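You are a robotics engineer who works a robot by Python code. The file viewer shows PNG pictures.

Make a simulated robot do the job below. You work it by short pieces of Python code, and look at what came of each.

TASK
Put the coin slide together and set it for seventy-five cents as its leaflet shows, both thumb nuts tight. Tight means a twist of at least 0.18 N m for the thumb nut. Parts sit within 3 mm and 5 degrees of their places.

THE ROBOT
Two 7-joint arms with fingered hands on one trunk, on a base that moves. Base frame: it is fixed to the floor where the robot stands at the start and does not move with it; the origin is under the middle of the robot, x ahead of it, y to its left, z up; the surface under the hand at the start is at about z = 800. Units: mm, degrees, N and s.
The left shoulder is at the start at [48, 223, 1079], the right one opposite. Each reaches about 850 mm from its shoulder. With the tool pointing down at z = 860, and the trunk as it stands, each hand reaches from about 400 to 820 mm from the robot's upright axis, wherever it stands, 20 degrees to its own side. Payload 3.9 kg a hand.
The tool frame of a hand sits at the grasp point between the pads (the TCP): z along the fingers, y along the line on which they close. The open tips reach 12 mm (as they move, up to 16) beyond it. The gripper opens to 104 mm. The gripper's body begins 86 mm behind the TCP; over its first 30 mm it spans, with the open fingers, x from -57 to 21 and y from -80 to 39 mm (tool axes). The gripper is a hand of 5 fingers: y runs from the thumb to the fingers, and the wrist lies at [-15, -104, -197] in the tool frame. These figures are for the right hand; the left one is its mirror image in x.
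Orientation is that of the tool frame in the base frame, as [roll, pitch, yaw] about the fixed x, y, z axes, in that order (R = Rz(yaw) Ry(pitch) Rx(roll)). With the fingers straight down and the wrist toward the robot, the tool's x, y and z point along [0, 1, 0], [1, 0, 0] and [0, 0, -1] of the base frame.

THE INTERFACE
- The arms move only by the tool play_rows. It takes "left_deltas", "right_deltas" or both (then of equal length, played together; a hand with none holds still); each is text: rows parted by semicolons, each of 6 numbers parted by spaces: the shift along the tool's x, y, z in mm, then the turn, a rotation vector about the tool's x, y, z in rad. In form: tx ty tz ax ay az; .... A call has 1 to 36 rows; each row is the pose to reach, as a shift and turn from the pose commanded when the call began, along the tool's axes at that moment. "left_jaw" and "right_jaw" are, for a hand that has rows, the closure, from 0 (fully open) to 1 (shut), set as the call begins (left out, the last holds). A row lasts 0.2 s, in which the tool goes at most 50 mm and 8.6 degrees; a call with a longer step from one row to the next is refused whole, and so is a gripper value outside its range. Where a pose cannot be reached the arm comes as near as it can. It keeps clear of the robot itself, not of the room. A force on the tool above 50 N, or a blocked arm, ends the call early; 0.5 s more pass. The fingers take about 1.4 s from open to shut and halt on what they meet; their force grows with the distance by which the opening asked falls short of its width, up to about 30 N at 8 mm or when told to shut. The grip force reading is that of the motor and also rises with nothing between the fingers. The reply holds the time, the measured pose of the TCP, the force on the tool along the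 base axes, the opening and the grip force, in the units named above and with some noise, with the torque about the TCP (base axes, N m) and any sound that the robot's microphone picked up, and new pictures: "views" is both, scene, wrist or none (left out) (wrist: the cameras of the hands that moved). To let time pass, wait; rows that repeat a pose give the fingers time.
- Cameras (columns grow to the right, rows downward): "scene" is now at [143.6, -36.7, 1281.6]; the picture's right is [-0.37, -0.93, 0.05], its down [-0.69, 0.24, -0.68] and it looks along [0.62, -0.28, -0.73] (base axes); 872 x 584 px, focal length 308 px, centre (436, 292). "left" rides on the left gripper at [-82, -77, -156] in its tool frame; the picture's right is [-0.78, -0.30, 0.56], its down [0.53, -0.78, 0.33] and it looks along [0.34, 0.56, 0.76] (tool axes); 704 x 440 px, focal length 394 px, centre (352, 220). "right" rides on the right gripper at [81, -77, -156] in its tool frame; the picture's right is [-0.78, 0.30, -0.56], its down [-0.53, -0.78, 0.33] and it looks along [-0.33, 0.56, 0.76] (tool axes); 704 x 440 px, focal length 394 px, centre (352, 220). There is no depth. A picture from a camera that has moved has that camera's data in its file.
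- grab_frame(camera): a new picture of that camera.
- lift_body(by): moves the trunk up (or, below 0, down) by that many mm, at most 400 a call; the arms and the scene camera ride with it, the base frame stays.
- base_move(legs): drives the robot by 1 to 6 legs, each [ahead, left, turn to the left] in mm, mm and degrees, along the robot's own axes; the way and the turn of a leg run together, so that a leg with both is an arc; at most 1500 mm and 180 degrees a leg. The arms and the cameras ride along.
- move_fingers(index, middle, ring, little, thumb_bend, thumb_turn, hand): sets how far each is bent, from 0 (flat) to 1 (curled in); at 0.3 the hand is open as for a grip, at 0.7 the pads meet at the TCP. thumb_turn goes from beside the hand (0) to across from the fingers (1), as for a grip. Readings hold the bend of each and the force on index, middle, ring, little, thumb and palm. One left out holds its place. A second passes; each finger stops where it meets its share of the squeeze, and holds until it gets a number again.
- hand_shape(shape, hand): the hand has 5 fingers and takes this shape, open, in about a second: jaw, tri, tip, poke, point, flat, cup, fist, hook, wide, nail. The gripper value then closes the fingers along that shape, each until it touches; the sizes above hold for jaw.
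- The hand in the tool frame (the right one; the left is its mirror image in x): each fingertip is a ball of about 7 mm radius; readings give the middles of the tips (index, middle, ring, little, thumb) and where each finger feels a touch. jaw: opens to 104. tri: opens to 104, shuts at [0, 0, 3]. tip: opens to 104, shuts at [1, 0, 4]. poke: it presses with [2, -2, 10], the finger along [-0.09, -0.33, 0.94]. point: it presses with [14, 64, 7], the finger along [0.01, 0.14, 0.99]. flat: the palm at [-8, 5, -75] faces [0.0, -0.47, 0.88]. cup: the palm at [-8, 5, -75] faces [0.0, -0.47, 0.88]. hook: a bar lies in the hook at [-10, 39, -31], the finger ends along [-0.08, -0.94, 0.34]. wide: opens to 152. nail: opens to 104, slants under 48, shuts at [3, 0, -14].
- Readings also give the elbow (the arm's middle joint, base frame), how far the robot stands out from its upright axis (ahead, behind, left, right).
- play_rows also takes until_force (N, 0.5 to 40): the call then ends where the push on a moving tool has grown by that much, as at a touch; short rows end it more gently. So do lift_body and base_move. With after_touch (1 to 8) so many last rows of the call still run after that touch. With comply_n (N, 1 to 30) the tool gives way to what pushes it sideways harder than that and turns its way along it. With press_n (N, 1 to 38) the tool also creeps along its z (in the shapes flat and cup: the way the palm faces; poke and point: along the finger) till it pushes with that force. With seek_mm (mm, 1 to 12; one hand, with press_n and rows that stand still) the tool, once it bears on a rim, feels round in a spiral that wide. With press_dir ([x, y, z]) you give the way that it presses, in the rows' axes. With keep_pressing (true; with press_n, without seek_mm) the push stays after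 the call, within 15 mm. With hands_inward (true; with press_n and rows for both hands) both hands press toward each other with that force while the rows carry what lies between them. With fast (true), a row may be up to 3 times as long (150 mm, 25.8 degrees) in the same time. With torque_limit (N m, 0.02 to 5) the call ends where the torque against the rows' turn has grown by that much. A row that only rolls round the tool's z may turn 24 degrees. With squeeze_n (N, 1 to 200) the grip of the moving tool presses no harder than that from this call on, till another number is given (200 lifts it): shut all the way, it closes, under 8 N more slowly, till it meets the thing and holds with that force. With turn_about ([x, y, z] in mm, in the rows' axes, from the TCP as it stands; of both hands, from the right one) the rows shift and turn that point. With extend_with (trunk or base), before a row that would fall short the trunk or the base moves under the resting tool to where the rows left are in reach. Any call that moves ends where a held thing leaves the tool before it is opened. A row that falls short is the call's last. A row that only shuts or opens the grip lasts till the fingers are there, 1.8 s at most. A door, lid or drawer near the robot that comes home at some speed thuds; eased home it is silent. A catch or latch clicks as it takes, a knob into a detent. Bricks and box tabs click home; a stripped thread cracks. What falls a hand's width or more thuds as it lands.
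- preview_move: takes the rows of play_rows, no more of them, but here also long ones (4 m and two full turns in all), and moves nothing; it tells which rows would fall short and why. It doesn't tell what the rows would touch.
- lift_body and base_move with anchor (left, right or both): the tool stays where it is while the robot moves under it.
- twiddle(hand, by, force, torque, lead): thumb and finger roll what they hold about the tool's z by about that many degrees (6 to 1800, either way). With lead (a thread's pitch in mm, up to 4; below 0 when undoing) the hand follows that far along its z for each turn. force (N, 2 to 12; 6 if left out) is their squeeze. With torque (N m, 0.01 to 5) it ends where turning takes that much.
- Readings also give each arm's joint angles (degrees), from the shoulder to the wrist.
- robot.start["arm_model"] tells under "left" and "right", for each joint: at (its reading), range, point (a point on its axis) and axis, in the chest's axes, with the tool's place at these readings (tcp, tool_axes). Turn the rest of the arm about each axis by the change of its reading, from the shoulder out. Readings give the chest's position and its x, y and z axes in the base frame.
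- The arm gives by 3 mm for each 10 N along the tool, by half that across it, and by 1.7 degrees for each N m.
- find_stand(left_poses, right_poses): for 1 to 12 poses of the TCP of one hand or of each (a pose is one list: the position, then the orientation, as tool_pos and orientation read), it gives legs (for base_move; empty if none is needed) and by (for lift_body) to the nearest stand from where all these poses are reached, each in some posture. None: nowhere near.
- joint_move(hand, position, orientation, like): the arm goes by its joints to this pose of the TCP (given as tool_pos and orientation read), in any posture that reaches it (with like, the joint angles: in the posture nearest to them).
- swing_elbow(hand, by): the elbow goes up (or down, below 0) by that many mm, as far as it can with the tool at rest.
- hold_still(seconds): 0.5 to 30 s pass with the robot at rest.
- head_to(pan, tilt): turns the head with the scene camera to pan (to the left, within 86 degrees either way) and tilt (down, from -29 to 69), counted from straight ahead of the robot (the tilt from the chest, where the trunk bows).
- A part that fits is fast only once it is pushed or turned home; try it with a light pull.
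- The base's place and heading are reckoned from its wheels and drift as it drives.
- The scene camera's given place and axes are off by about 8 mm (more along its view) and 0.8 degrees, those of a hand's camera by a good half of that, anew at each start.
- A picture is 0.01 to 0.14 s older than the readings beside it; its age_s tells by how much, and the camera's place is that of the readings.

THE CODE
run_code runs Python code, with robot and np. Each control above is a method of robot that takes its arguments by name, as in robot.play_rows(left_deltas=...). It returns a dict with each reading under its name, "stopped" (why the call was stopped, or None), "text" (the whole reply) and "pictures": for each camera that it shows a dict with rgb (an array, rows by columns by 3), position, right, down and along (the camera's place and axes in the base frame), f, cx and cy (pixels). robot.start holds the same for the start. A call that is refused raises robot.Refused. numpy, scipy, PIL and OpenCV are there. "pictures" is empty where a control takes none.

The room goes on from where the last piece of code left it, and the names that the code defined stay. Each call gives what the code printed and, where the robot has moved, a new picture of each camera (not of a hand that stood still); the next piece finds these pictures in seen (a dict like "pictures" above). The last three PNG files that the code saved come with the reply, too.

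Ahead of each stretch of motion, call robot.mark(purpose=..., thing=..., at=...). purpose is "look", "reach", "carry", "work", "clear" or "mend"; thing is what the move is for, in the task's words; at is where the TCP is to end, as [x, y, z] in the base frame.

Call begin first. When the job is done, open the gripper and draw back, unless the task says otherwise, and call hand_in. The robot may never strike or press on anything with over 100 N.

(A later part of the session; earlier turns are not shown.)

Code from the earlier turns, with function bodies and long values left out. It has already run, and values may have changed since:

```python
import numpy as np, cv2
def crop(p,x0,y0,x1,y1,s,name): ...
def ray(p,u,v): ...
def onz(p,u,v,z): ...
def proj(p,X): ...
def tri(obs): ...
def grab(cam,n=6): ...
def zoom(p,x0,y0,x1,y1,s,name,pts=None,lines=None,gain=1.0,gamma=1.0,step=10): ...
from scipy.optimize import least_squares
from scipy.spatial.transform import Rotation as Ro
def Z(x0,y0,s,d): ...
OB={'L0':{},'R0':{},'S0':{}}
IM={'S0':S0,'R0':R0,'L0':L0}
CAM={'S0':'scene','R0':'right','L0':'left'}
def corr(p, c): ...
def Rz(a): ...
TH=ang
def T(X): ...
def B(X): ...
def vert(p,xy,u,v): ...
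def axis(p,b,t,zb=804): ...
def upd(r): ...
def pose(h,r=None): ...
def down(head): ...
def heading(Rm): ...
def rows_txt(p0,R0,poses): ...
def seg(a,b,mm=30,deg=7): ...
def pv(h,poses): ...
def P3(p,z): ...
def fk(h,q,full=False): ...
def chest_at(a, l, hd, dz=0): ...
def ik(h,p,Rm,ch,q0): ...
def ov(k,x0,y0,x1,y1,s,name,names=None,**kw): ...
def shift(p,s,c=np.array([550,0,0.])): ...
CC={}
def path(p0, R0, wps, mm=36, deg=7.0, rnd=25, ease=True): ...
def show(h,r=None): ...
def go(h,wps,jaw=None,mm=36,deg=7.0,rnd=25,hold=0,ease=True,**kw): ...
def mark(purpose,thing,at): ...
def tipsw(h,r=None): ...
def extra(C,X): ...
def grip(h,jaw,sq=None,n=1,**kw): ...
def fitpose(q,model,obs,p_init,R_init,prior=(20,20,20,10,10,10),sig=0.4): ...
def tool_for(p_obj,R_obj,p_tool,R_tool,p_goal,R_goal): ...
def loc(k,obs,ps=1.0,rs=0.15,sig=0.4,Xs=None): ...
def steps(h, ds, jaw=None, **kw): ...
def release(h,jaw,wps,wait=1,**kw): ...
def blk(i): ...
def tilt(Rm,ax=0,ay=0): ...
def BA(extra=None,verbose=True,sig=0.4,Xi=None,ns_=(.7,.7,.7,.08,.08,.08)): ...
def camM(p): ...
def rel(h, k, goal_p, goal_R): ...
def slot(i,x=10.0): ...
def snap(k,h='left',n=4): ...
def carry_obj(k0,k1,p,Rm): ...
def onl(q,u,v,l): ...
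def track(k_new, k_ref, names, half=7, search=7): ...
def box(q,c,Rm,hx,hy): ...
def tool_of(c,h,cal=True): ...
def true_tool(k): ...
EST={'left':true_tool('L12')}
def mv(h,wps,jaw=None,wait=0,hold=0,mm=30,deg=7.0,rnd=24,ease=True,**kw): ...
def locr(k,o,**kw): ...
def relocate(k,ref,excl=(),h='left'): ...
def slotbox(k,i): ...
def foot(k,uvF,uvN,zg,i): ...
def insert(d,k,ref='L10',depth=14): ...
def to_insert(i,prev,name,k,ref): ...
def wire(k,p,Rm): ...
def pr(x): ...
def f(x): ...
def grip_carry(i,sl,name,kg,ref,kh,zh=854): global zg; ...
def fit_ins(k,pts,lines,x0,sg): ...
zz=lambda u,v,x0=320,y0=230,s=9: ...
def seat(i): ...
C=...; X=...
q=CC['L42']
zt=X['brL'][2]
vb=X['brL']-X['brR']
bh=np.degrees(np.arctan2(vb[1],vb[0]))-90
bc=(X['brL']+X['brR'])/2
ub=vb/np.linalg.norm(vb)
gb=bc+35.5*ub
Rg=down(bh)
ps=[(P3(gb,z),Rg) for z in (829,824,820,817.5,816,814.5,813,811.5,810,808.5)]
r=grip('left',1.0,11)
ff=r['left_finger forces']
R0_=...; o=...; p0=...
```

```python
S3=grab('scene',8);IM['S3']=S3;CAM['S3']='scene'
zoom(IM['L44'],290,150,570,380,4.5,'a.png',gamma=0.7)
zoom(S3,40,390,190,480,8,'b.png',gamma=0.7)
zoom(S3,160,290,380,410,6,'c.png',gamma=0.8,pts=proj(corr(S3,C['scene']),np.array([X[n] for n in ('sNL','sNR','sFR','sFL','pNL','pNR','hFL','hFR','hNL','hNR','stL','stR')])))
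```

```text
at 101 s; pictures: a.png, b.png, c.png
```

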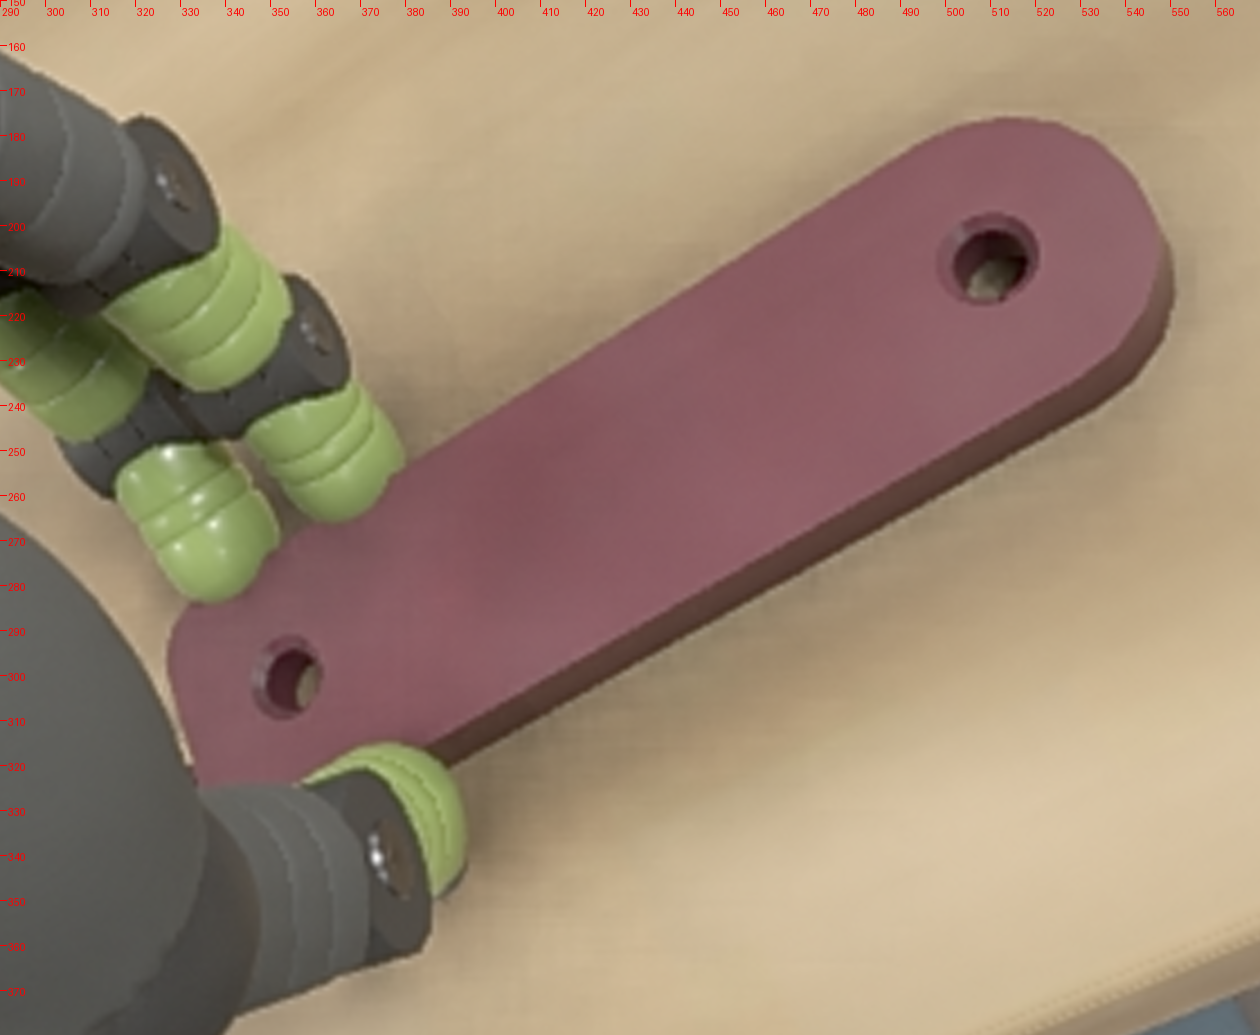

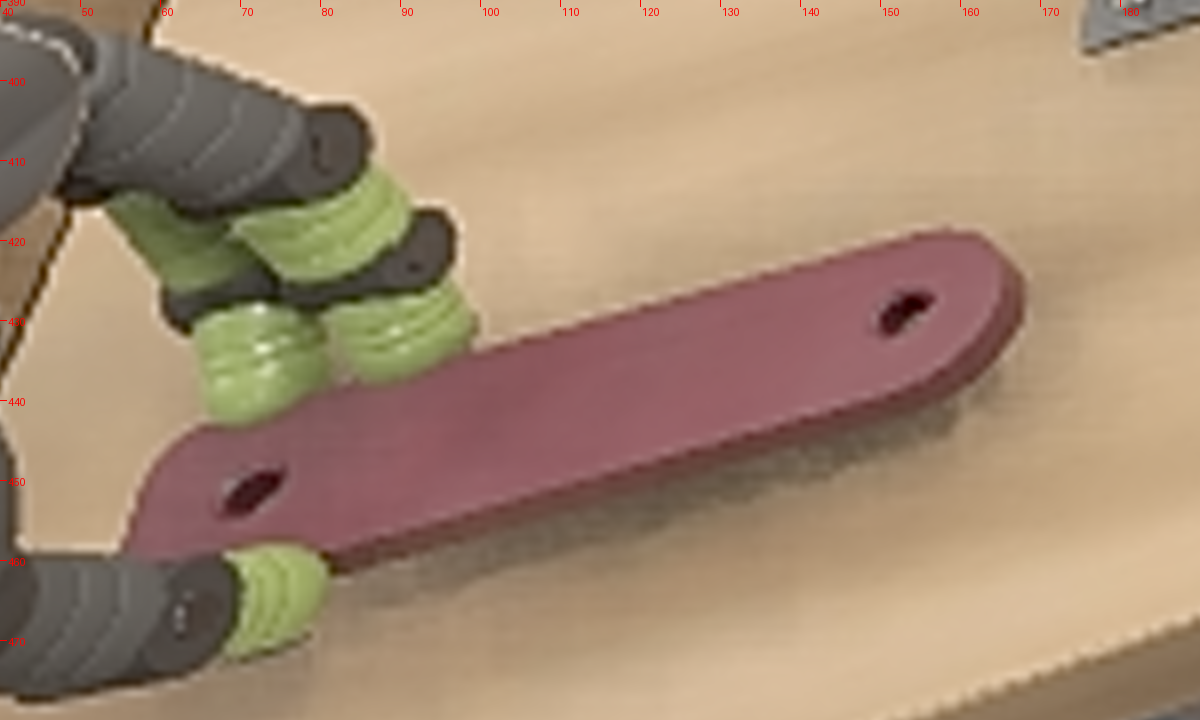

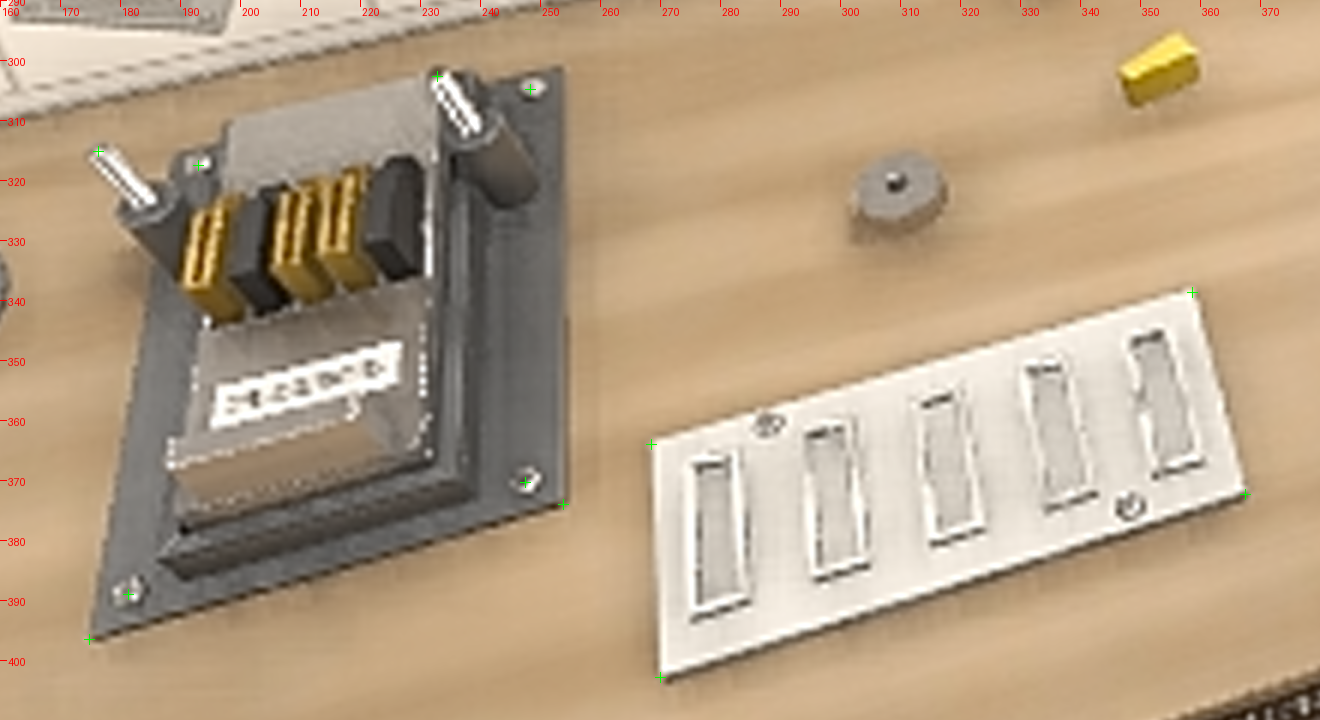

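```python
from scipy.ndimage import map_coordinates, gaussian_filter
# bridge model: origin mid of the holes on the top face, x ahead, y to the left
BW=14.3;BT=8.4
def arc(c,r,a0,a1,n,z=0): 
    a=np.radians(np.linspace(a0,a1,n));return np.c_[c[0]+r*np.cos(a),c[1]+r*np.sin(a),np.full(n,z)]
def line(a,b,n): return np.linspace(np.array(a,float),np.array(b,float),n)
BC=dict(far=line((BW,20,0),(BW,-40,0),25),near=line((-BW,22,0),(-BW,-40,0),25),nearb=line((-BW,22,-BT),(-BW,-40,-BT),25),
 holeL=arc((0,42),4.5,0,350,24),holeR=arc((0,-42),4.5,0,350,24),rend=arc((0,-42),BW,0,-80,12),lend=line((6,42+BW,0),(-4,42+BW,0),6))
def edges(k,curves,p,Rm,rad=2.5,sm=0.6):
    q=CC[k];img=np.asarray(IM[k]['rgb'],float);ch=[gaussian_filter(img[...,i],sm) for i in range(3)];out=[]
    t=np.arange(-rad,rad+.01,0.1)
    for nm,c in curves.items():
        uv=proj(q,p+c@Rm.T);tg=np.gradient(uv,axis=0);nr=np.c_[tg[:,1],-tg[:,0]];nr/=np.linalg.norm(nr,axis=1)[:,None]
        for P_,u,n in zip(c,uv,nr):
            s=u+t[:,None]*n
            pf=np.array([map_coordinates(a,[s[:,1]-.5,s[:,0]-.5],order=3,prefilter=False,mode='nearest') for a in ch])
            g=np.linalg.norm(np.gradient(pf,axis=1),axis=0)*np.exp(-t**2/(2*(rad*0.9)**2));j=g.argmax()
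            if 1<j<len(t)-2 and g[j]>0.25: out.append((k,nm,P_,s[j],n))
    return out
def fit_edges(views,p,Rm,pts=(),prior=(5,5,5,8,8,8),rads=(4,2.5,1.5,1.5),verbose=True):
    p_i,R_i=p,Rm;x=np.zeros(6)
    pr_=lambda x:(p_i+x[:3],Ro.from_rotvec(np.radians(x[3:])).as_matrix()@R_i)
    for rad in rads:
        p,Rm=pr_(x);E=[edges(k,cv,p,Rm,rad) for k,cv in views]
        D=[(e[0][0],np.array([a[2] for a in e]),np.array([a[3] for a in e]),np.array([a[4] for a in e]),[a[1] for a in e]) for e in E if e]
        def f(x):
            p,Rm=pr_(x);r=[((proj(CC[k],p+M@Rm.T)-U)*N).sum(1)/0.4 for k,M,U,N,_ in D]
            r+=[(proj(CC[k],p+Rm@np.array(m,float))-uv)/sg for k,m,uv,sg in pts]
            return np.r_[np.concatenate(r),x/np.array(prior)]
        s=least_squares(f,x,loss='soft_l1');x=s.x
    p,Rm=pr_(x)
    if verbose:
        for k,M,U,N,nm in D:
            e=((proj(CC[k],p+M@Rm.T)-U)*N).sum(1);nm=np.array(nm)
            print(k,{str(n):(round(float(np.median(e[nm==n])),2),round(float(e[nm==n].std()),2),int((nm==n).sum())) for n in dict.fromkeys(nm)})
        cov=np.linalg.inv(s.jac.T@s.jac)
        print('pose',T(p),np.round(Ro.from_matrix(Rz(-TH)@Rm).as_euler('xyz',degrees=True),2).tolist(),'sd',np.round(np.sqrt(np.diag(cov)),2).tolist())
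    return p,Rm
pb0,Rb0=fit_edges([('L42',BC)],bc,Rz(bh))
o=track('L45','L42',['sNL','pNL','rNL','SdNL','Slb1','Slb4']);locr('L45',o);EST['left']=true_tool('L45');print(T(EST['left'][0]))
o=track('S3','S1',['sNL','sNR','sFR','sFL','pNL','pNR','pFR','hFL','hFR','hNL','hNR','hs1','hs2','nut1'],half=5,search=4);locr('S3',o)
ptsb=[('L45',(0,42,0),zz(285,674,290,150,4.5),.5),('L45',(0,-42,0),zz(1007,290,290,150,4.5),.5),('S3',(0,42,0),zz(251,492,40,390,8),.5),('S3',(0,-42,0),zz(903,312,40,390,8),.5)]
print(T(tri([(CC['L45'],*ptsb[0][2]),(CC['S3'],*ptsb[2][2])])[0]),T(tri([(CC['L45'],*ptsb[1][2]),(CC['S3'],*ptsb[3][2])])[0]))
s=least_squares(lambda x:np.r_[np.concatenate([(proj(CC[k],pr(x)[0]+pr(x)[1]@np.array(m,float))-uv) for k,m,uv,sg in ptsb]),x[4]/10],np.r_[T(bc)+[0,0,20],0,0,0]);print(s.x)
pb,Rb=fit_edges([('L45',BC)],*pr(s.x),pts=ptsb)
BS={n:BC[n] for n in ('far','nearb','rend')}
pb,Rb=fit_edges([('L45',BC),('S3',BS)],pb,Rb,pts=ptsb,rads=(1.5,1.5))
zoom(IM['L45'],290,150,570,380,4.5,'a.png',gamma=0.7,lines=[proj(CC['L45'],pb+c@Rb.T) for c in BC.values()])
```

```text
L42 {'far': (-0.08, 0.08, 25), 'near': (0.01, 0.06, 25), 'nearb': (0.1, 0.07, 25), 'holeL': (0.05, 0.35, 22), 'holeR': (0.09, 0.25, 23), 'rend': (0.12, 0.08, 12), 'lend': (0.1, 0.0, 6)}
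pose [484.3 354.8 811.6] [-1.47, -0.06, 0.7] sd [0.09, 0.05, 0.24, 0.22, 0.34, 0.12]
loc L45 [0.76, 0.57, 0.91, -0.12, 0.05, 0.03] rms 0.32 {}
[486.  390.8 830.4]
loc S3 [-0.12, 0.21, 0.22, -0.01, -0.02, -0.03] rms 0.23 {}
[484.1 396.4 829.6] [485.9 312.8 821.5]
[485.2 354.6 825.6   5.4  -0.    1. ]
L45 {'far': (-0.09, 0.05, 25), 'near': (0.02, 0.08, 25), 'nearb': (0.21, 0.14, 25), 'holeL': (-0.14, 0.34, 20), 'holeR': (0.05, 0.19, 24), 'rend': (0.1, 0.07, 12), 'lend': (0.06, 0.47, 6)}
pose [484.7 354.6 826.7] [4.08, 0.34, 0.34] sd [0.07, 0.06, 0.18, 0.23, 0.32, 0.13]
L45 {'far': (-0.12, 0.06, 25), 'near': (-0.01, 0.05, 25), 'nearb': (0.22, 0.12, 25), 'holeL': (-0.07, 0.36, 21), 'holeR': (0.11, 0.21, 24), 'rend': (-0.03, 0.09, 12), 'lend': (0.06, 0.48, 6)}
S3 {'far': (0.09, 0.11, 25), 'nearb': (0.49, 0.13, 21), 'rend': (0.01, 0.32, 12)}
pose [484.8 354.6 826.3] [4.6, 0.09, 0.58] sd [0.07, 0.05, 0.15, 0.2, 0.29, 0.11]
at 101 s; pictures: a.png
```

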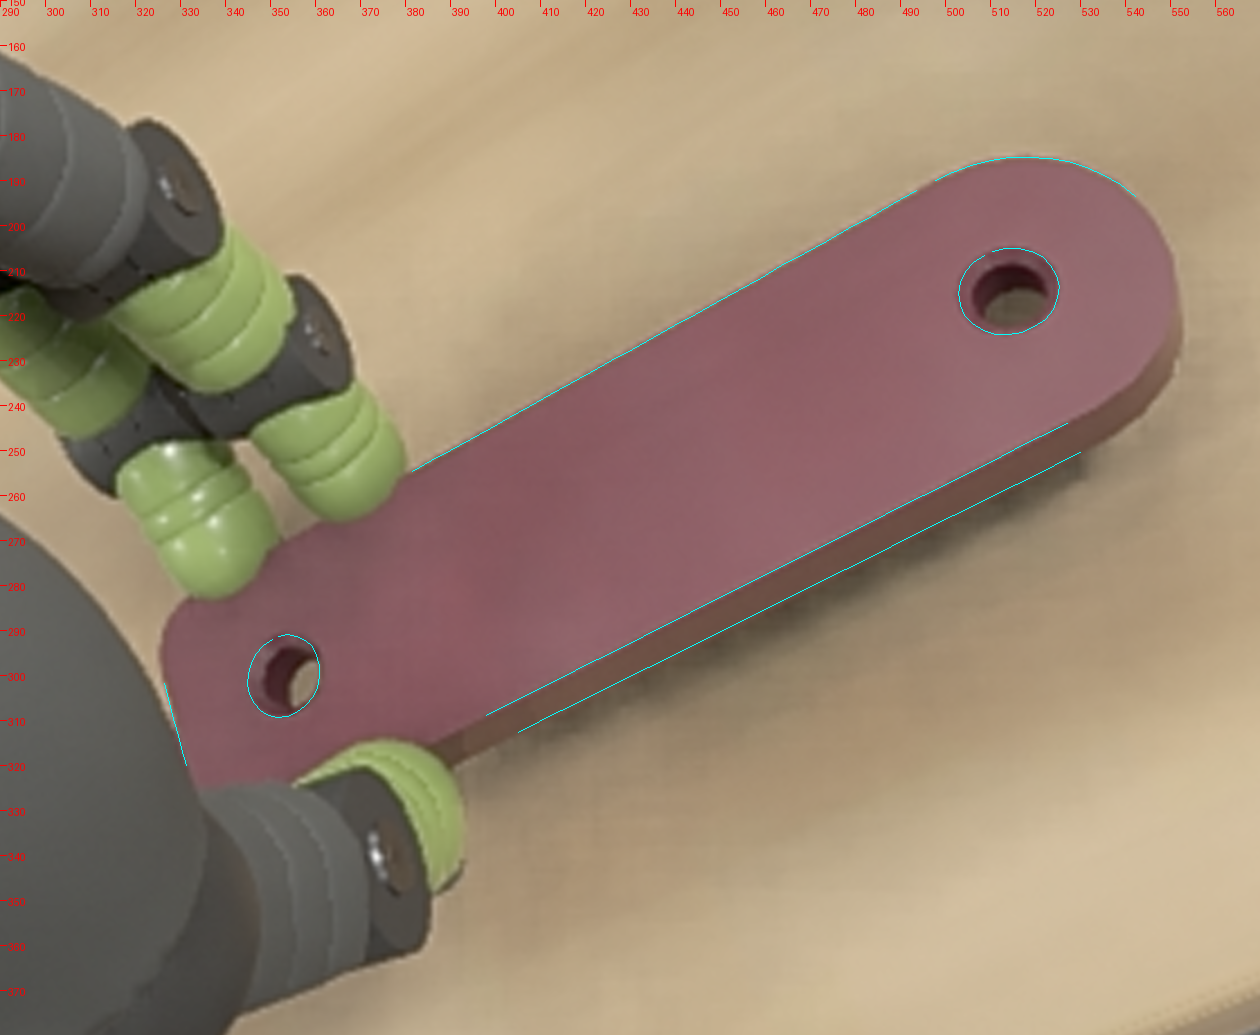

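```python
import inspect
print(list(IM.keys()))
print({k:np.round(v,2).tolist() for k,v in C.items()})
print({k:np.round(T(v),1).tolist() for k,v in X.items()})
print(BC.keys() if hasattr(BC,'keys') else type(BC), BS.keys() if hasattr(BS,'keys') else type(BS))
show('left')
```

```text
['S0', 'R0', 'L0', 'S1', 'R1', 'L1', 'L2', 'R2', 'L4', 'L5', 'L6', 'L7', 'L8', 'L9', 'L10', 'L11', 'L12', 'L13', 'L14', 'L15', 'L16', 'L17', 'L18', 'L19', 'L20', 'L21', 'L22', 'L23', 'L24', 'L25', 'L26', 'L27', 'L28', 'L29', 'L30', 'L31', 'L32', 'L33', 'L34', 'L35', 'L36', 'L37', 'L38', 'L39', 'L40', 'L41', 'L42', 'L43', 'L44', 'L45', 'S3']
{'scene': [-2.76, 1.86, 1.32, -0.15, -0.36, -0.3], 'right': [1.12, -1.38, 3.91, 0.21, -0.11, 0.18], 'left': [-3.9, 1.34, -2.54, 0.18, -0.01, -0.32]}
{'F12': [655.4, 263.7, 826.9], 'F23': [655.5, 252.8, 826.9], 'F34': [655.5, 241.8, 826.9], 'F45': [655.5, 231.2, 826.9], 'N01': [612.4, 274.1, 826.9], 'N12': [612.7, 263.4, 826.9], 'N23': [612.7, 252.3, 826.9], 'N34': [612.9, 241.5, 826.9], 'N45': [612.8, 230.6, 826.9], 'SdFL': [693.5, 276.7, 826.9], 'SdFR': [694.0, 219.1, 826.9], 'SdNL': [554.0, 275.5, 826.9], 'SdNR': [554.0, 218.6, 826.9], 'Slb1': [591.1, 269.4, 826.9], 'Slb2': [591.3, 225.1, 826.9], 'Slb3': [577.1, 224.9, 826.9], 'Slb4': [577.0, 269.2, 826.9], 'b1FL': [522.6, 155.1, 828.7], 'b1FR': [522.5, 148.7, 828.7], 'b1NL': [495.0, 155.0, 828.7], 'b1NR': [495.1, 148.8, 828.7], 'b2FL': [522.7, 125.0, 828.7], 'b2FR': [522.7, 118.5, 828.7], 'b2NL': [495.2, 125.1, 828.7], 'b2NR': [495.3, 118.4, 828.7], 'b3FL': [523.0, 94.9, 828.7], 'b3FR': [522.9, 88.7, 828.7], 'b3NL': [495.3, 95.1, 828.7], 'b3NR': [495.4, 88.6, 828.7], 'b4FL': [522.7, 65.1, 828.7], 'b4FR': [522.8, 58.9, 828.7], 'b4NL': [495.6, 65.0, 828.7], 'b4NR': [495.5, 58.8, 828.7], 'b5FL': [523.2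, 35.3, 828.7], 'b5FR': [523.1, 28.9, 828.7], 'b5NL': [495.7, 34.9, 828.7], 'b5NR': [495.5, 28.7, 828.7], 'brL': [483.9, 396.8, 810.1], 'brR': [485.8, 312.8, 810.1], 'dFL': [461.4, -27.1, 812.5], 'dFR': [517.9, -32.4, 812.5], 'dNL': [447.8, -166.2, 812.5], 'dNR': [503.7, -171.6, 812.5], 'dhL': [455.5, -162.3, 831.9], 'dhR': [497.3, -166.6, 831.9], 'dsFL': [458.3, -65.1, 812.5], 'dsFR': [513.6, -70.6, 812.5], 'dsNL': [454.1, -107.8, 812.5], 'dsNR': [509.2, -113.4, 812.5], 'hFL': [550.5, 168.0, 806.6], 'hFR': [551.2, 16.5, 806.6], 'hNL': [479.1, 167.6, 806.6], 'hNR': [479.7, 16.3, 806.6], 'hs1': [544.8, 137.2, 808.4], 'hs2': [485.4, 46.9, 808.4], 'iNL': [552.6, 277.4, 819.2], 'iNR': [552.9, 217.2, 819.2], 'lb1': [457.5, -130.0, 812.5], 'lb2': [501.9, -134.3, 812.5], 'lb3': [500.5, -148.4, 812.5], 'lb4': [456.4, -144.0, 812.5], 'nut1': [613.6, 93.7, 814.9], 'pFL': [708.0, 304.1, 803.9], 'pFR': [708.6, 192.6, 803.9], 'pNL': [540.4, 302.8, 803.9], 'pNR': [541.0, 191.4, 803.9], 'poL': [658.1, 290.6, 835.0], 'poR': [658.8, 205.8, 835.0], 'rFL': [700.4, 282.8, 818.8], 'rFR': [700.9, 213.3, 818.8], 'rNL': [547.7, 282.1, 818.8], 'rNR': [548.0, 212.2, 818.8], 'rbNR': [548.5, 212.5, 805.4], 'sFL': [699.4, 295.2, 806.4], 'sFR': [699.9, 201.2, 806.4], 'sNL': [549.2, 294.2, 806.4], 'sNR': [549.7, 200.2, 806.4], 'stL': [658.1, 289.9, 860.2], 'stR': [658.4, 205.8, 860.2], 't1FL': [534.6, 155.3, 820.2], 't1FR': [534.7, 148.8, 820.2], 't2FL': [535.0, 125.4, 820.2], 't2FR': [534.9, 118.7, 820.2], 't3FL': [535.0, 95.4, 820.2], 't3FR': [535.0, 88.9, 820.2], 't4FL': [534.8, 65.3, 820.2], 't4FR': [534.9, 59.0, 820.2], 't5FL': [535.1, 35.5, 820.2], 't5FR': [535.1, 28.9, 820.2]}
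dict_keys(['far', 'near', 'nearb', 'holeL', 'holeR', 'rend', 'lend']) dict_keys(['far', 'nearb', 'rend'])
t 100.8 stopped None | T [486.4 390.9 832. ] head 1.19 rp [179.8, -0.2] F [ 0.   0.4 -0.7] Tq [0.04, 0.01, 0.03] w 22.3 gf 11.2
   ff [5.6, 5.2, 0.1, 0.0, 10.8, 0.0] bend [0.61, 0.62, 1.0, 1.0, 0.6, 1.0] tips [[-9.1, 18.6, 4.8], [9.0, 17.7, 3.6], [25.3, -4.4, -65.9], [36.7, -5.3, -71.4], [0.1, -20.5, 3.5]] q [71.8, 86.2, -74.8, 131.4, 51.1, -59.6, 56.8]
    ['left_touch: [[-9.1, 12.3, 4.6], [8.1, 13.8, 4.2], -, -, [-0.4, -16.7, 2.6]]', "left joints allow a turn about the tool's z of: [220.0, -110.0]"]
at 101 s; pictures: none, as the robot has not moved
```

```python
snap('L46','left',6); snap('S4','scene',6)
from PIL import Image
Image.fromarray(np.clip(IM['L46']['rgb'],0,255).astype(np.uint8)).resize((1408,880),Image.BICUBIC).save('a.png')
Image.fromarray(np.clip(IM['S4']['rgb'],0,255).astype(np.uint8)).resize((1744,1168),Image.BICUBIC).save('b.png')
print(list(CC.keys()))
print(T(pb),np.round(Ro.from_matrix(Rz(-TH)@Rb).as_euler('xyz',degrees=True),2))
print(T(pb0),np.round(Ro.from_matrix(Rz(-TH)@Rb0).as_euler('xyz',degrees=True),2))
print({k:(np.round(v[0],1).tolist(),np.round(v[-1],1).tolist()) for k,v in BC.items()})
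```

```text
['L0', 'R0', 'S0', 'S1', 'R1', 'L1', 'L2', 'L4', 'L5', 'L6', 'L7', 'L8', 'L9', 'L10', 'L11', 'L12', 'L13', 'L14', 'L15', 'L16', 'L17', 'L18', 'L19', 'L20', 'L21', 'L22', 'L23', 'L24', 'L25', 'L26', 'L27', 'L28', 'L29', 'L30', 'L31', 'L32', 'L33', 'L34', 'L36', 'L37', 'L38', 'L39', 'L40', 'L41', 'L42', 'L43', 'L44', 'L45', 'S3']
[484.8 354.6 826.3] [4.6 0.1 0.6]
[484.3 354.8 811.6] [-1.5 -0.1  0.7]
{'far': ([14.3, 20.0, 0.0], [14.3, -40.0, 0.0]), 'near': ([-14.3, 22.0, 0.0], [-14.3, -40.0, 0.0]), 'nearb': ([-14.3, 22.0, -8.4], [-14.3, -40.0, -8.4]), 'holeL': ([4.5, 42.0, 0.0], [4.4, 41.2, 0.0]), 'holeR': ([4.5, -42.0, 0.0], [4.4, -42.8, 0.0]), 'rend': ([14.3, -42.0, 0.0], [2.5, -56.1, 0.0]), 'lend': ([6.0, 56.3, 0.0], [-4.0, 56.3, 0.0])}
at 101 s; pictures: a.png, b.png
```

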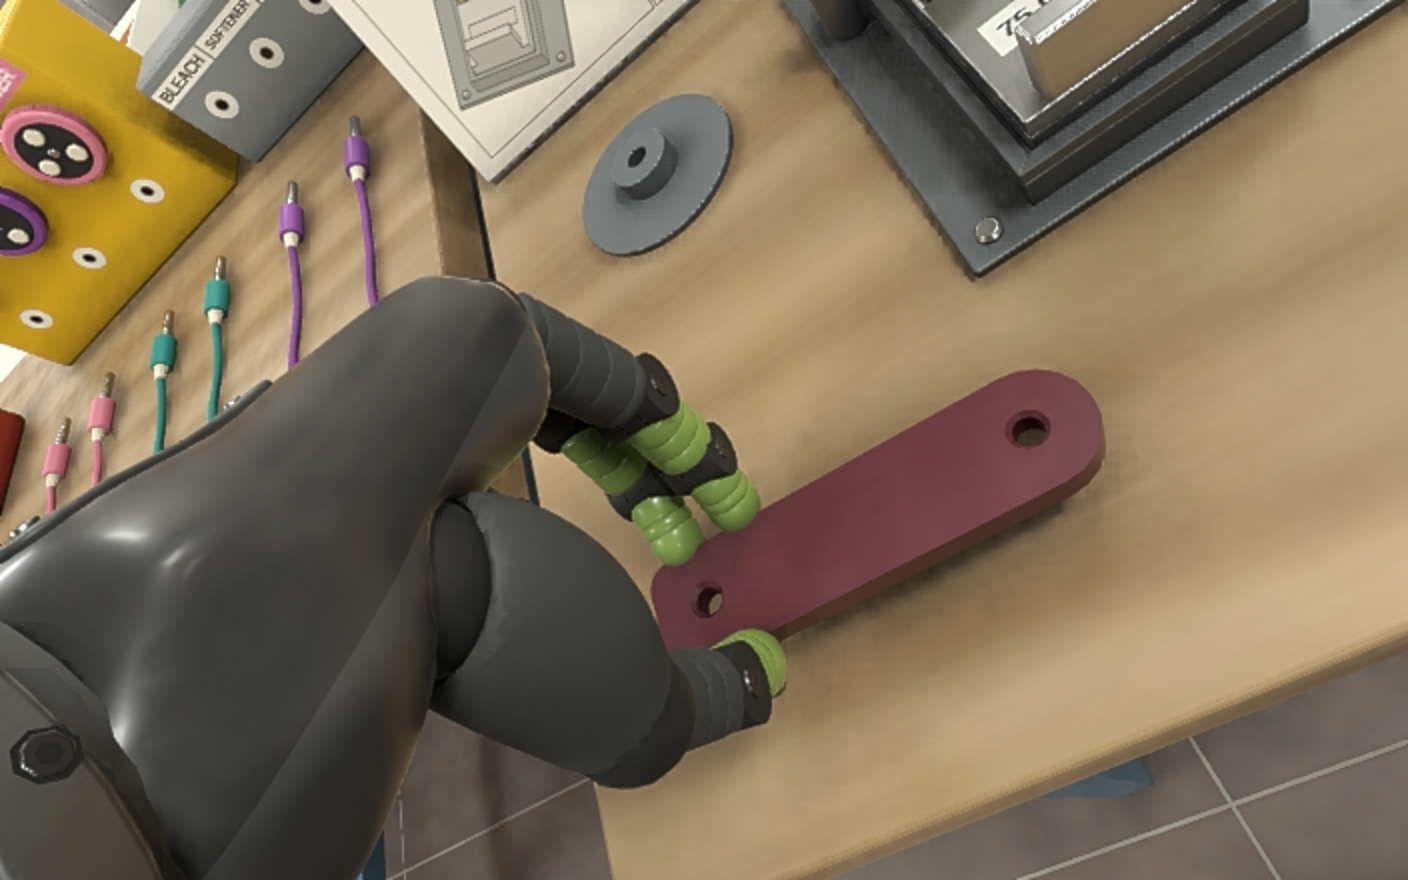

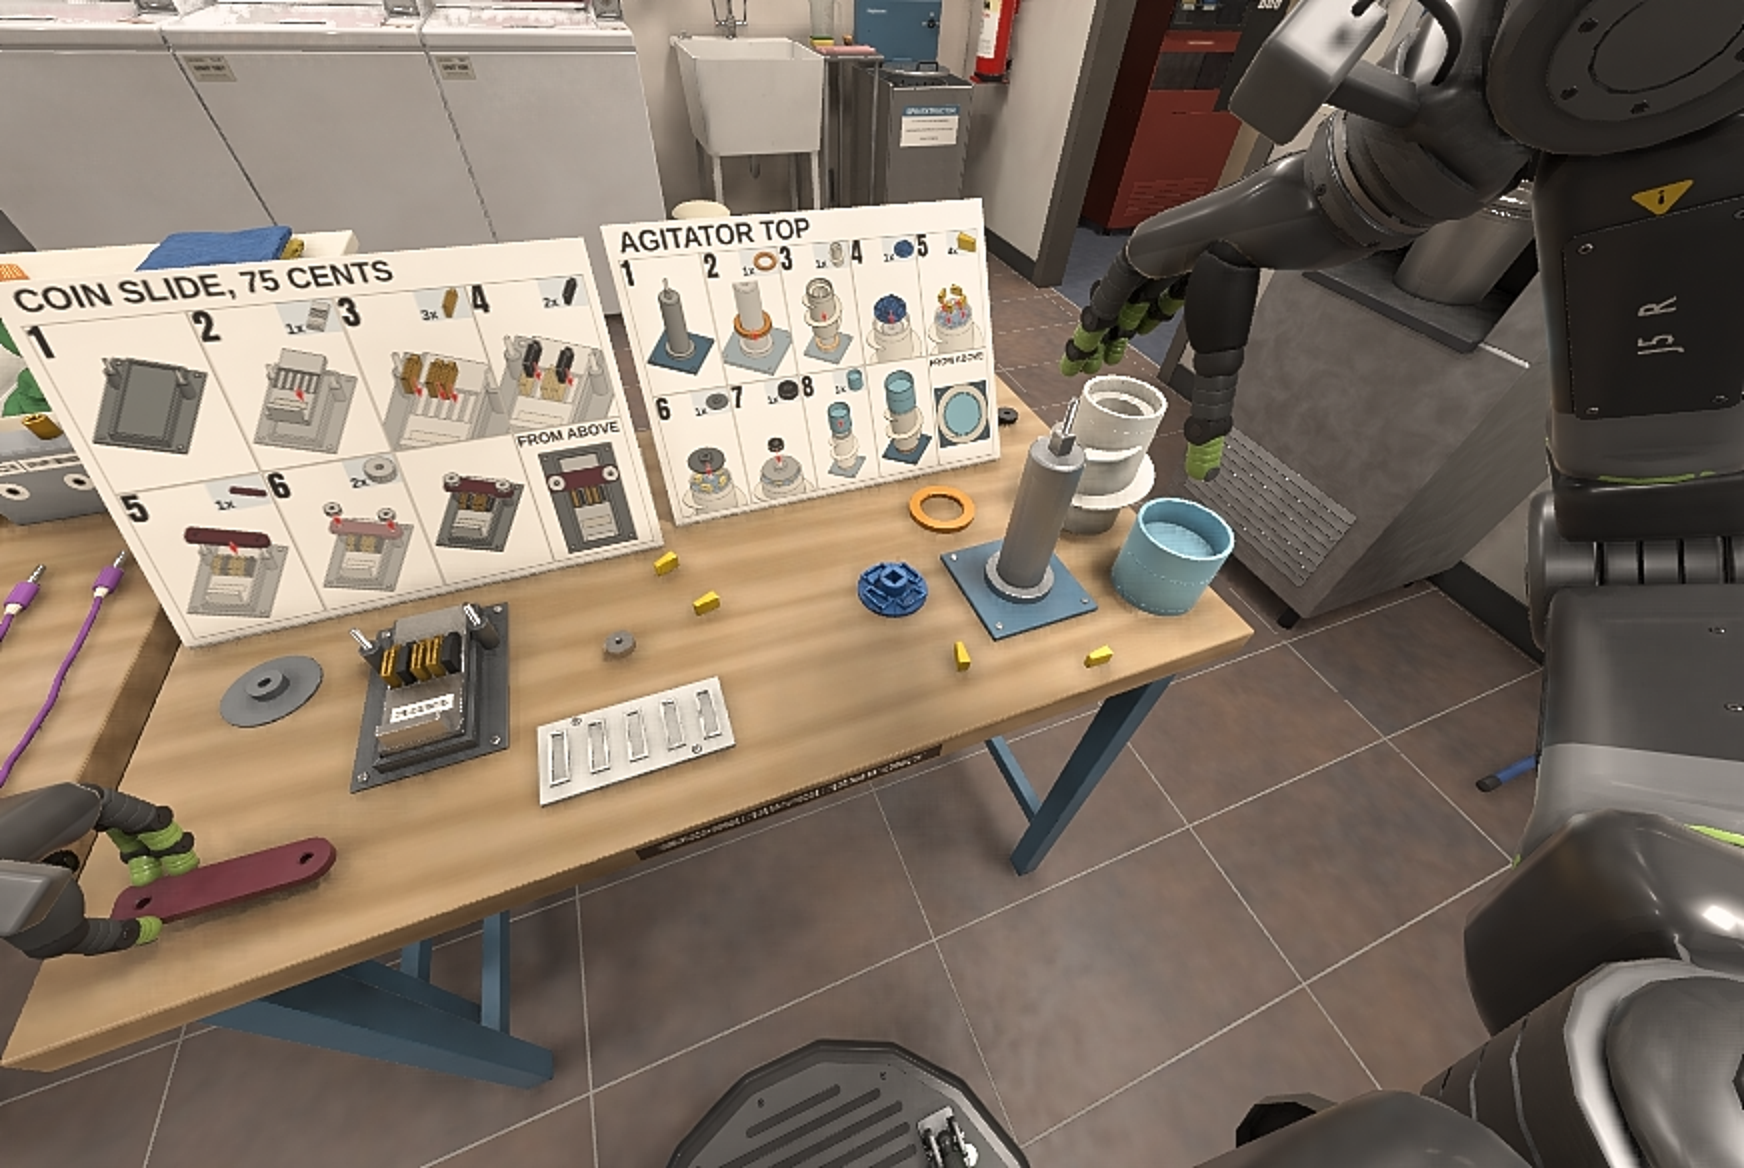

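```python
pB=B([485.0,354.6,825.5]);RB=Rz(TH)@Ro.from_euler('xyz',[5.5,0.1,1.2],degrees=True).as_matrix()
pt,Rt=EST['left']
def bt(x): return tool_for(pB,RB,pt,Rt,*pr(np.array(x,float)))
w1=bt([497,348,868,3.5,0.1,1.0]);w2=bt([625,266,890,0.3,0,0.4]);w3=bt([658.3,248,880,0,0,0.27])
print([ (T(w[0]).round(1)) for w in (w1,w2,w3)])
print(pv('left',[w1,w2,w3]))
```

```text
[array([498.1, 384.3, 871.6]), array([626.5, 302.4, 891.6]), array([659.9, 284.5, 881.4])]
every row is in reach
left fingertips at the last pose, as now bent (base frame): [[729.0, -29.0, 878.0], [737.0, -12.0, 877.0], [725.0, 18.0, 945.0], [730.0, 29.0, 949.0], [698.0, -5.0, 879.0]]
at 101 s; pictures: scene
```

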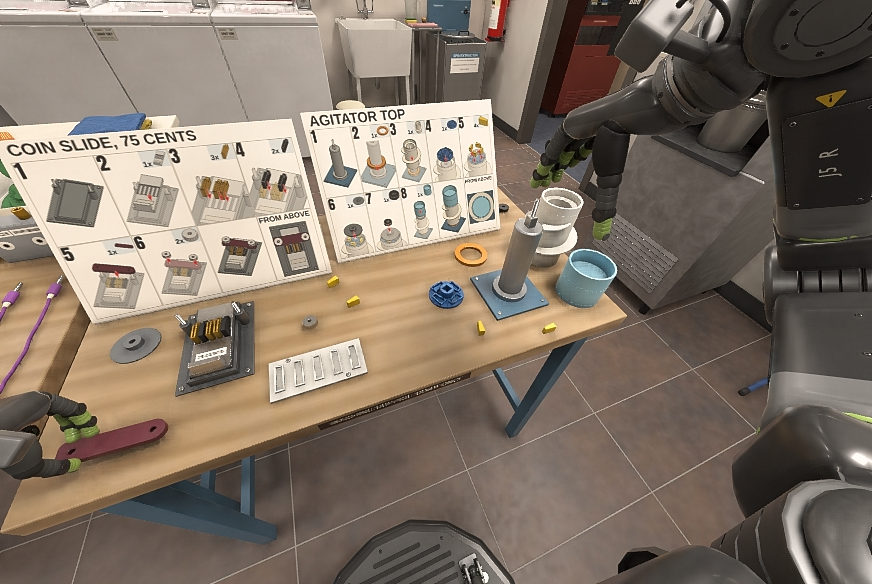

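```python
mark('carry','bridge',w3[0])
r=mv('left',[w1,w2,w3],mm=24,rnd=36)
snap('L47','left',6); snap('S5','scene',6)
Image.fromarray(np.clip(IM['L47']['rgb'],0,255).astype(np.uint8)).resize((1408,880),Image.BICUBIC).save('a.png')
zoom(IM['S5'],120,240,300,410,6,'b.png')
```

```text
t 103.8 stopped None | T [659.2 282.4 883.8] head 0.54 rp [179.5, 5.5] F [-0.4 -0.4 -0.9] Tq [0.01, 0.0, 0.0] w 21.8 gf 11.4
   ff [5.4, 4.6, 0.0, 0.0, 9.9, 0.0] bend [0.61, 0.62, 1.0, 1.0, 0.61, 1.0] tips [[-7.7, 18.2, 3.8], [9.0, 17.7, 3.6], [24.8, -4.7, -65.1], [36.7, -5.3, -71.4], [1.5, -20.7, 3.2]] q [82.2, 50.9, -69.9, 99.6, 57.2, -70.5, 51.0]
    ['left_touch: [[-7.4, 13.0, 4.7], [7.8, 12.5, 4.3], -, -, [1.2, -15.6, 4.2]]', "left joints allow a turn about the tool's z of: [130.0, -150.0]"]
at 104 s; pictures: scene, left, a.png, b.png
```

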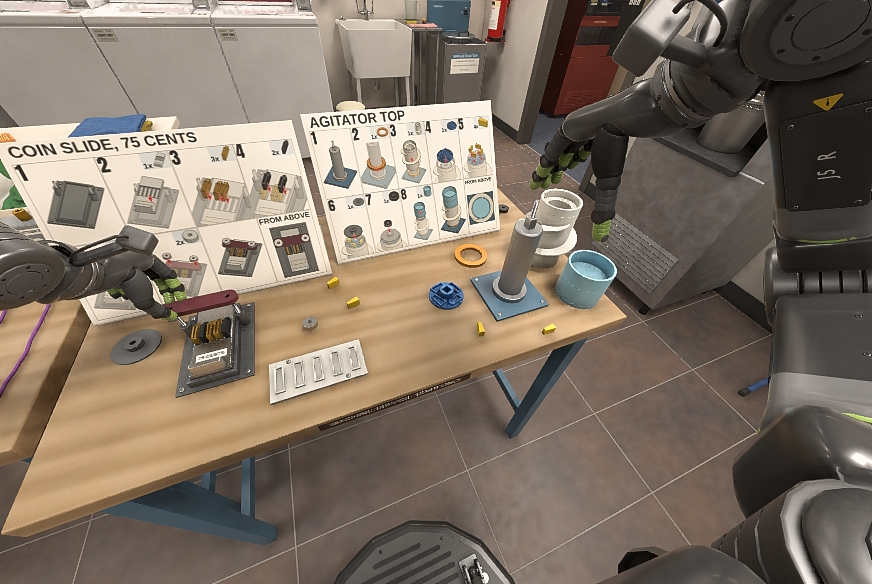

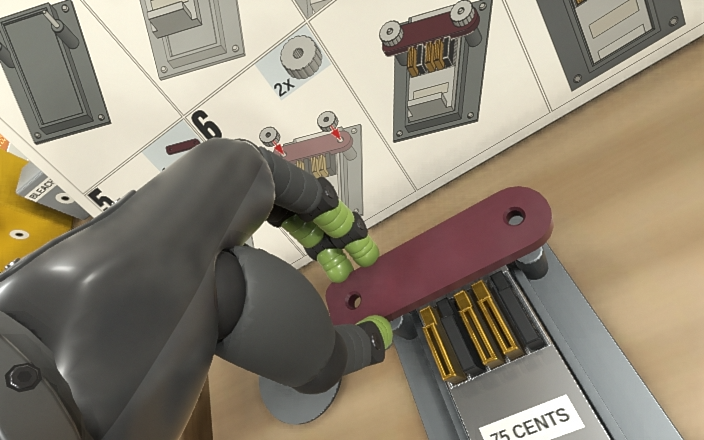

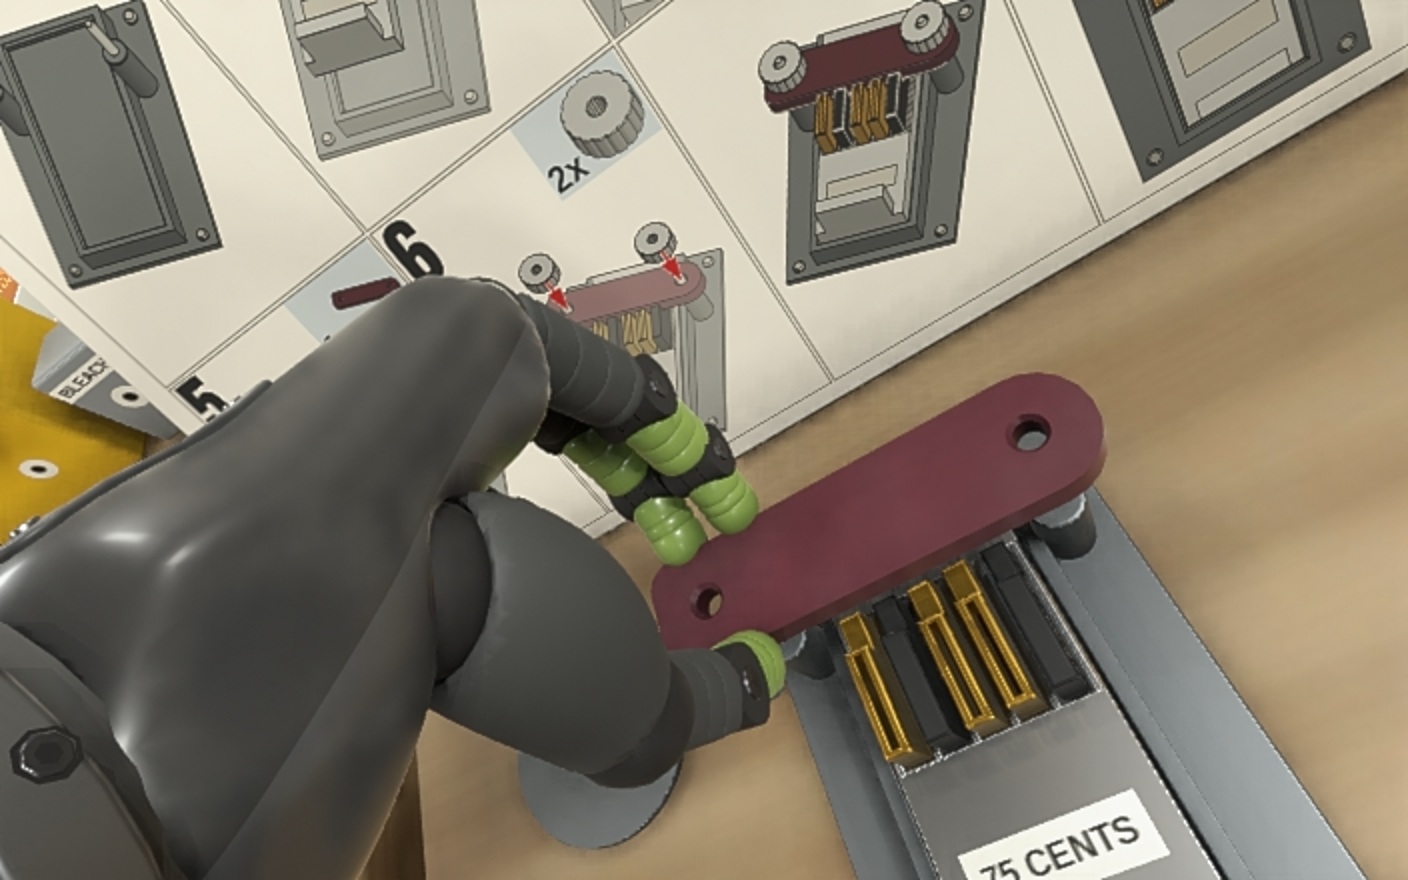

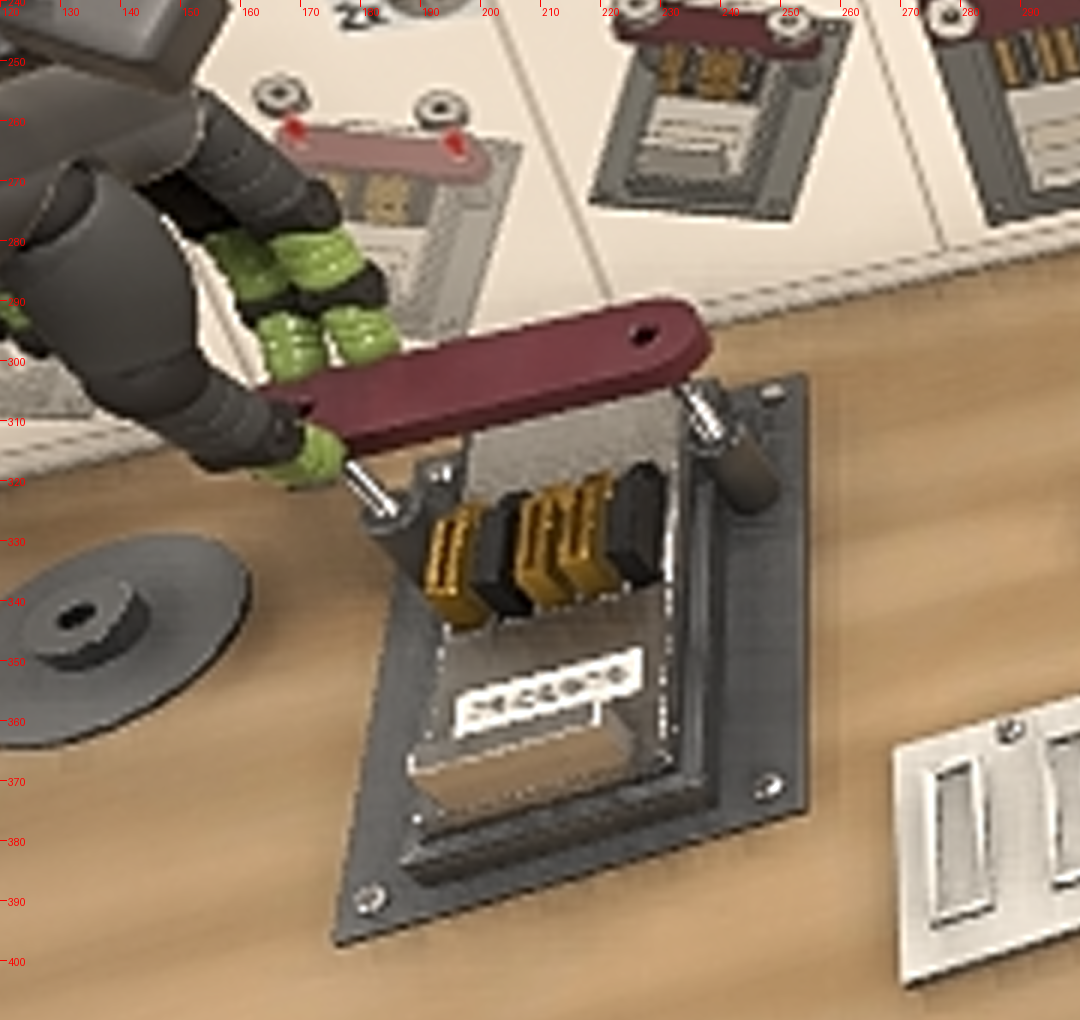

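```python
for k in ['L36','L42','L10','L43','L44','L45','S1','S3']:
    print(k,list(OB.get(k,{}).keys()))
q=corr(IM['L47'],C['left'])
names=['Slb1','Slb2','N01','N12','N23','N34','N45','poL','poR','stL','stR','sFR','pFR']
print({n:np.round(proj(q,X[n]),1).tolist() for n in names})
zoom(IM['L47'],380,230,620,440,5,'a.png',pts=[proj(q,X[n]) for n in names])
qs=corr(IM['S5'],C['scene'])
zoom(IM['S5'],160,280,260,400,9,'b.png',pts=[proj(qs,X[n]) for n in ['poL','poR','stL','stR','sNL','sNR','sFR','pNL','pNR','pFR']])
```

```text
L36 ['Slb1', 'Slb2', 'Slb3', 'hFL', 'hs1', 'nut1', 'pFR', 'sFR', 'rFR', 'SdFR', 'stR', 'poR']
L42 ['sNL', 'pNL', 'rNL', 'SdNL', 'Slb1', 'Slb4', 'brL', 'brR']
L10 ['sFR', 'sNR', 'pFR', 'pNR', 'rFR', 'rNR', 'iNR', 'stR', 'poR', 'Slb1', 'Slb2', 'Slb3', 'Slb4', 'SdNR', 'SdFR', 'stL', 'SdFL', 'N12', 'N23', 'N34', 'N45', 'F12', 'F23', 'F34', 'F45', 'N01']
L43 []
L44 []
L45 []
S1 ['dFR', 'dFL', 'dNL', 'dsFR', 'dsFL', 'dsNR', 'dsNL', 'dhL', 'dhR', 'brL', 'brR', 'sNL', 'sNR', 'sFR', 'sFL', 'pNL', 'pNR', 'pFR', 'stL', 'stR', 'hFL', 'hFR', 'hNR', 'hNL', 'hs1', 'hs2', 'nut1', 'rNL', 'rNR', 'rFL']
S3 []
{'Slb1': [477.9, 427.4], 'Slb2': [565.6, 393.4], 'N01': [451.1, 386.9], 'N12': [469.4, 378.5], 'N23': [489.2, 370.2], 'N34': [508.9, 361.6], 'N45': [529.5, 353.1], 'poL': [389.1, 317.2], 'poR': [525.8, 248.4], 'stL': [371.1, 307.2], 'stR': [519.3, 231.2], 'sFR': [505.0, 207.5], 'pFR': [511.2, 192.5]}
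at 104 s; pictures: a.png, b.png
```

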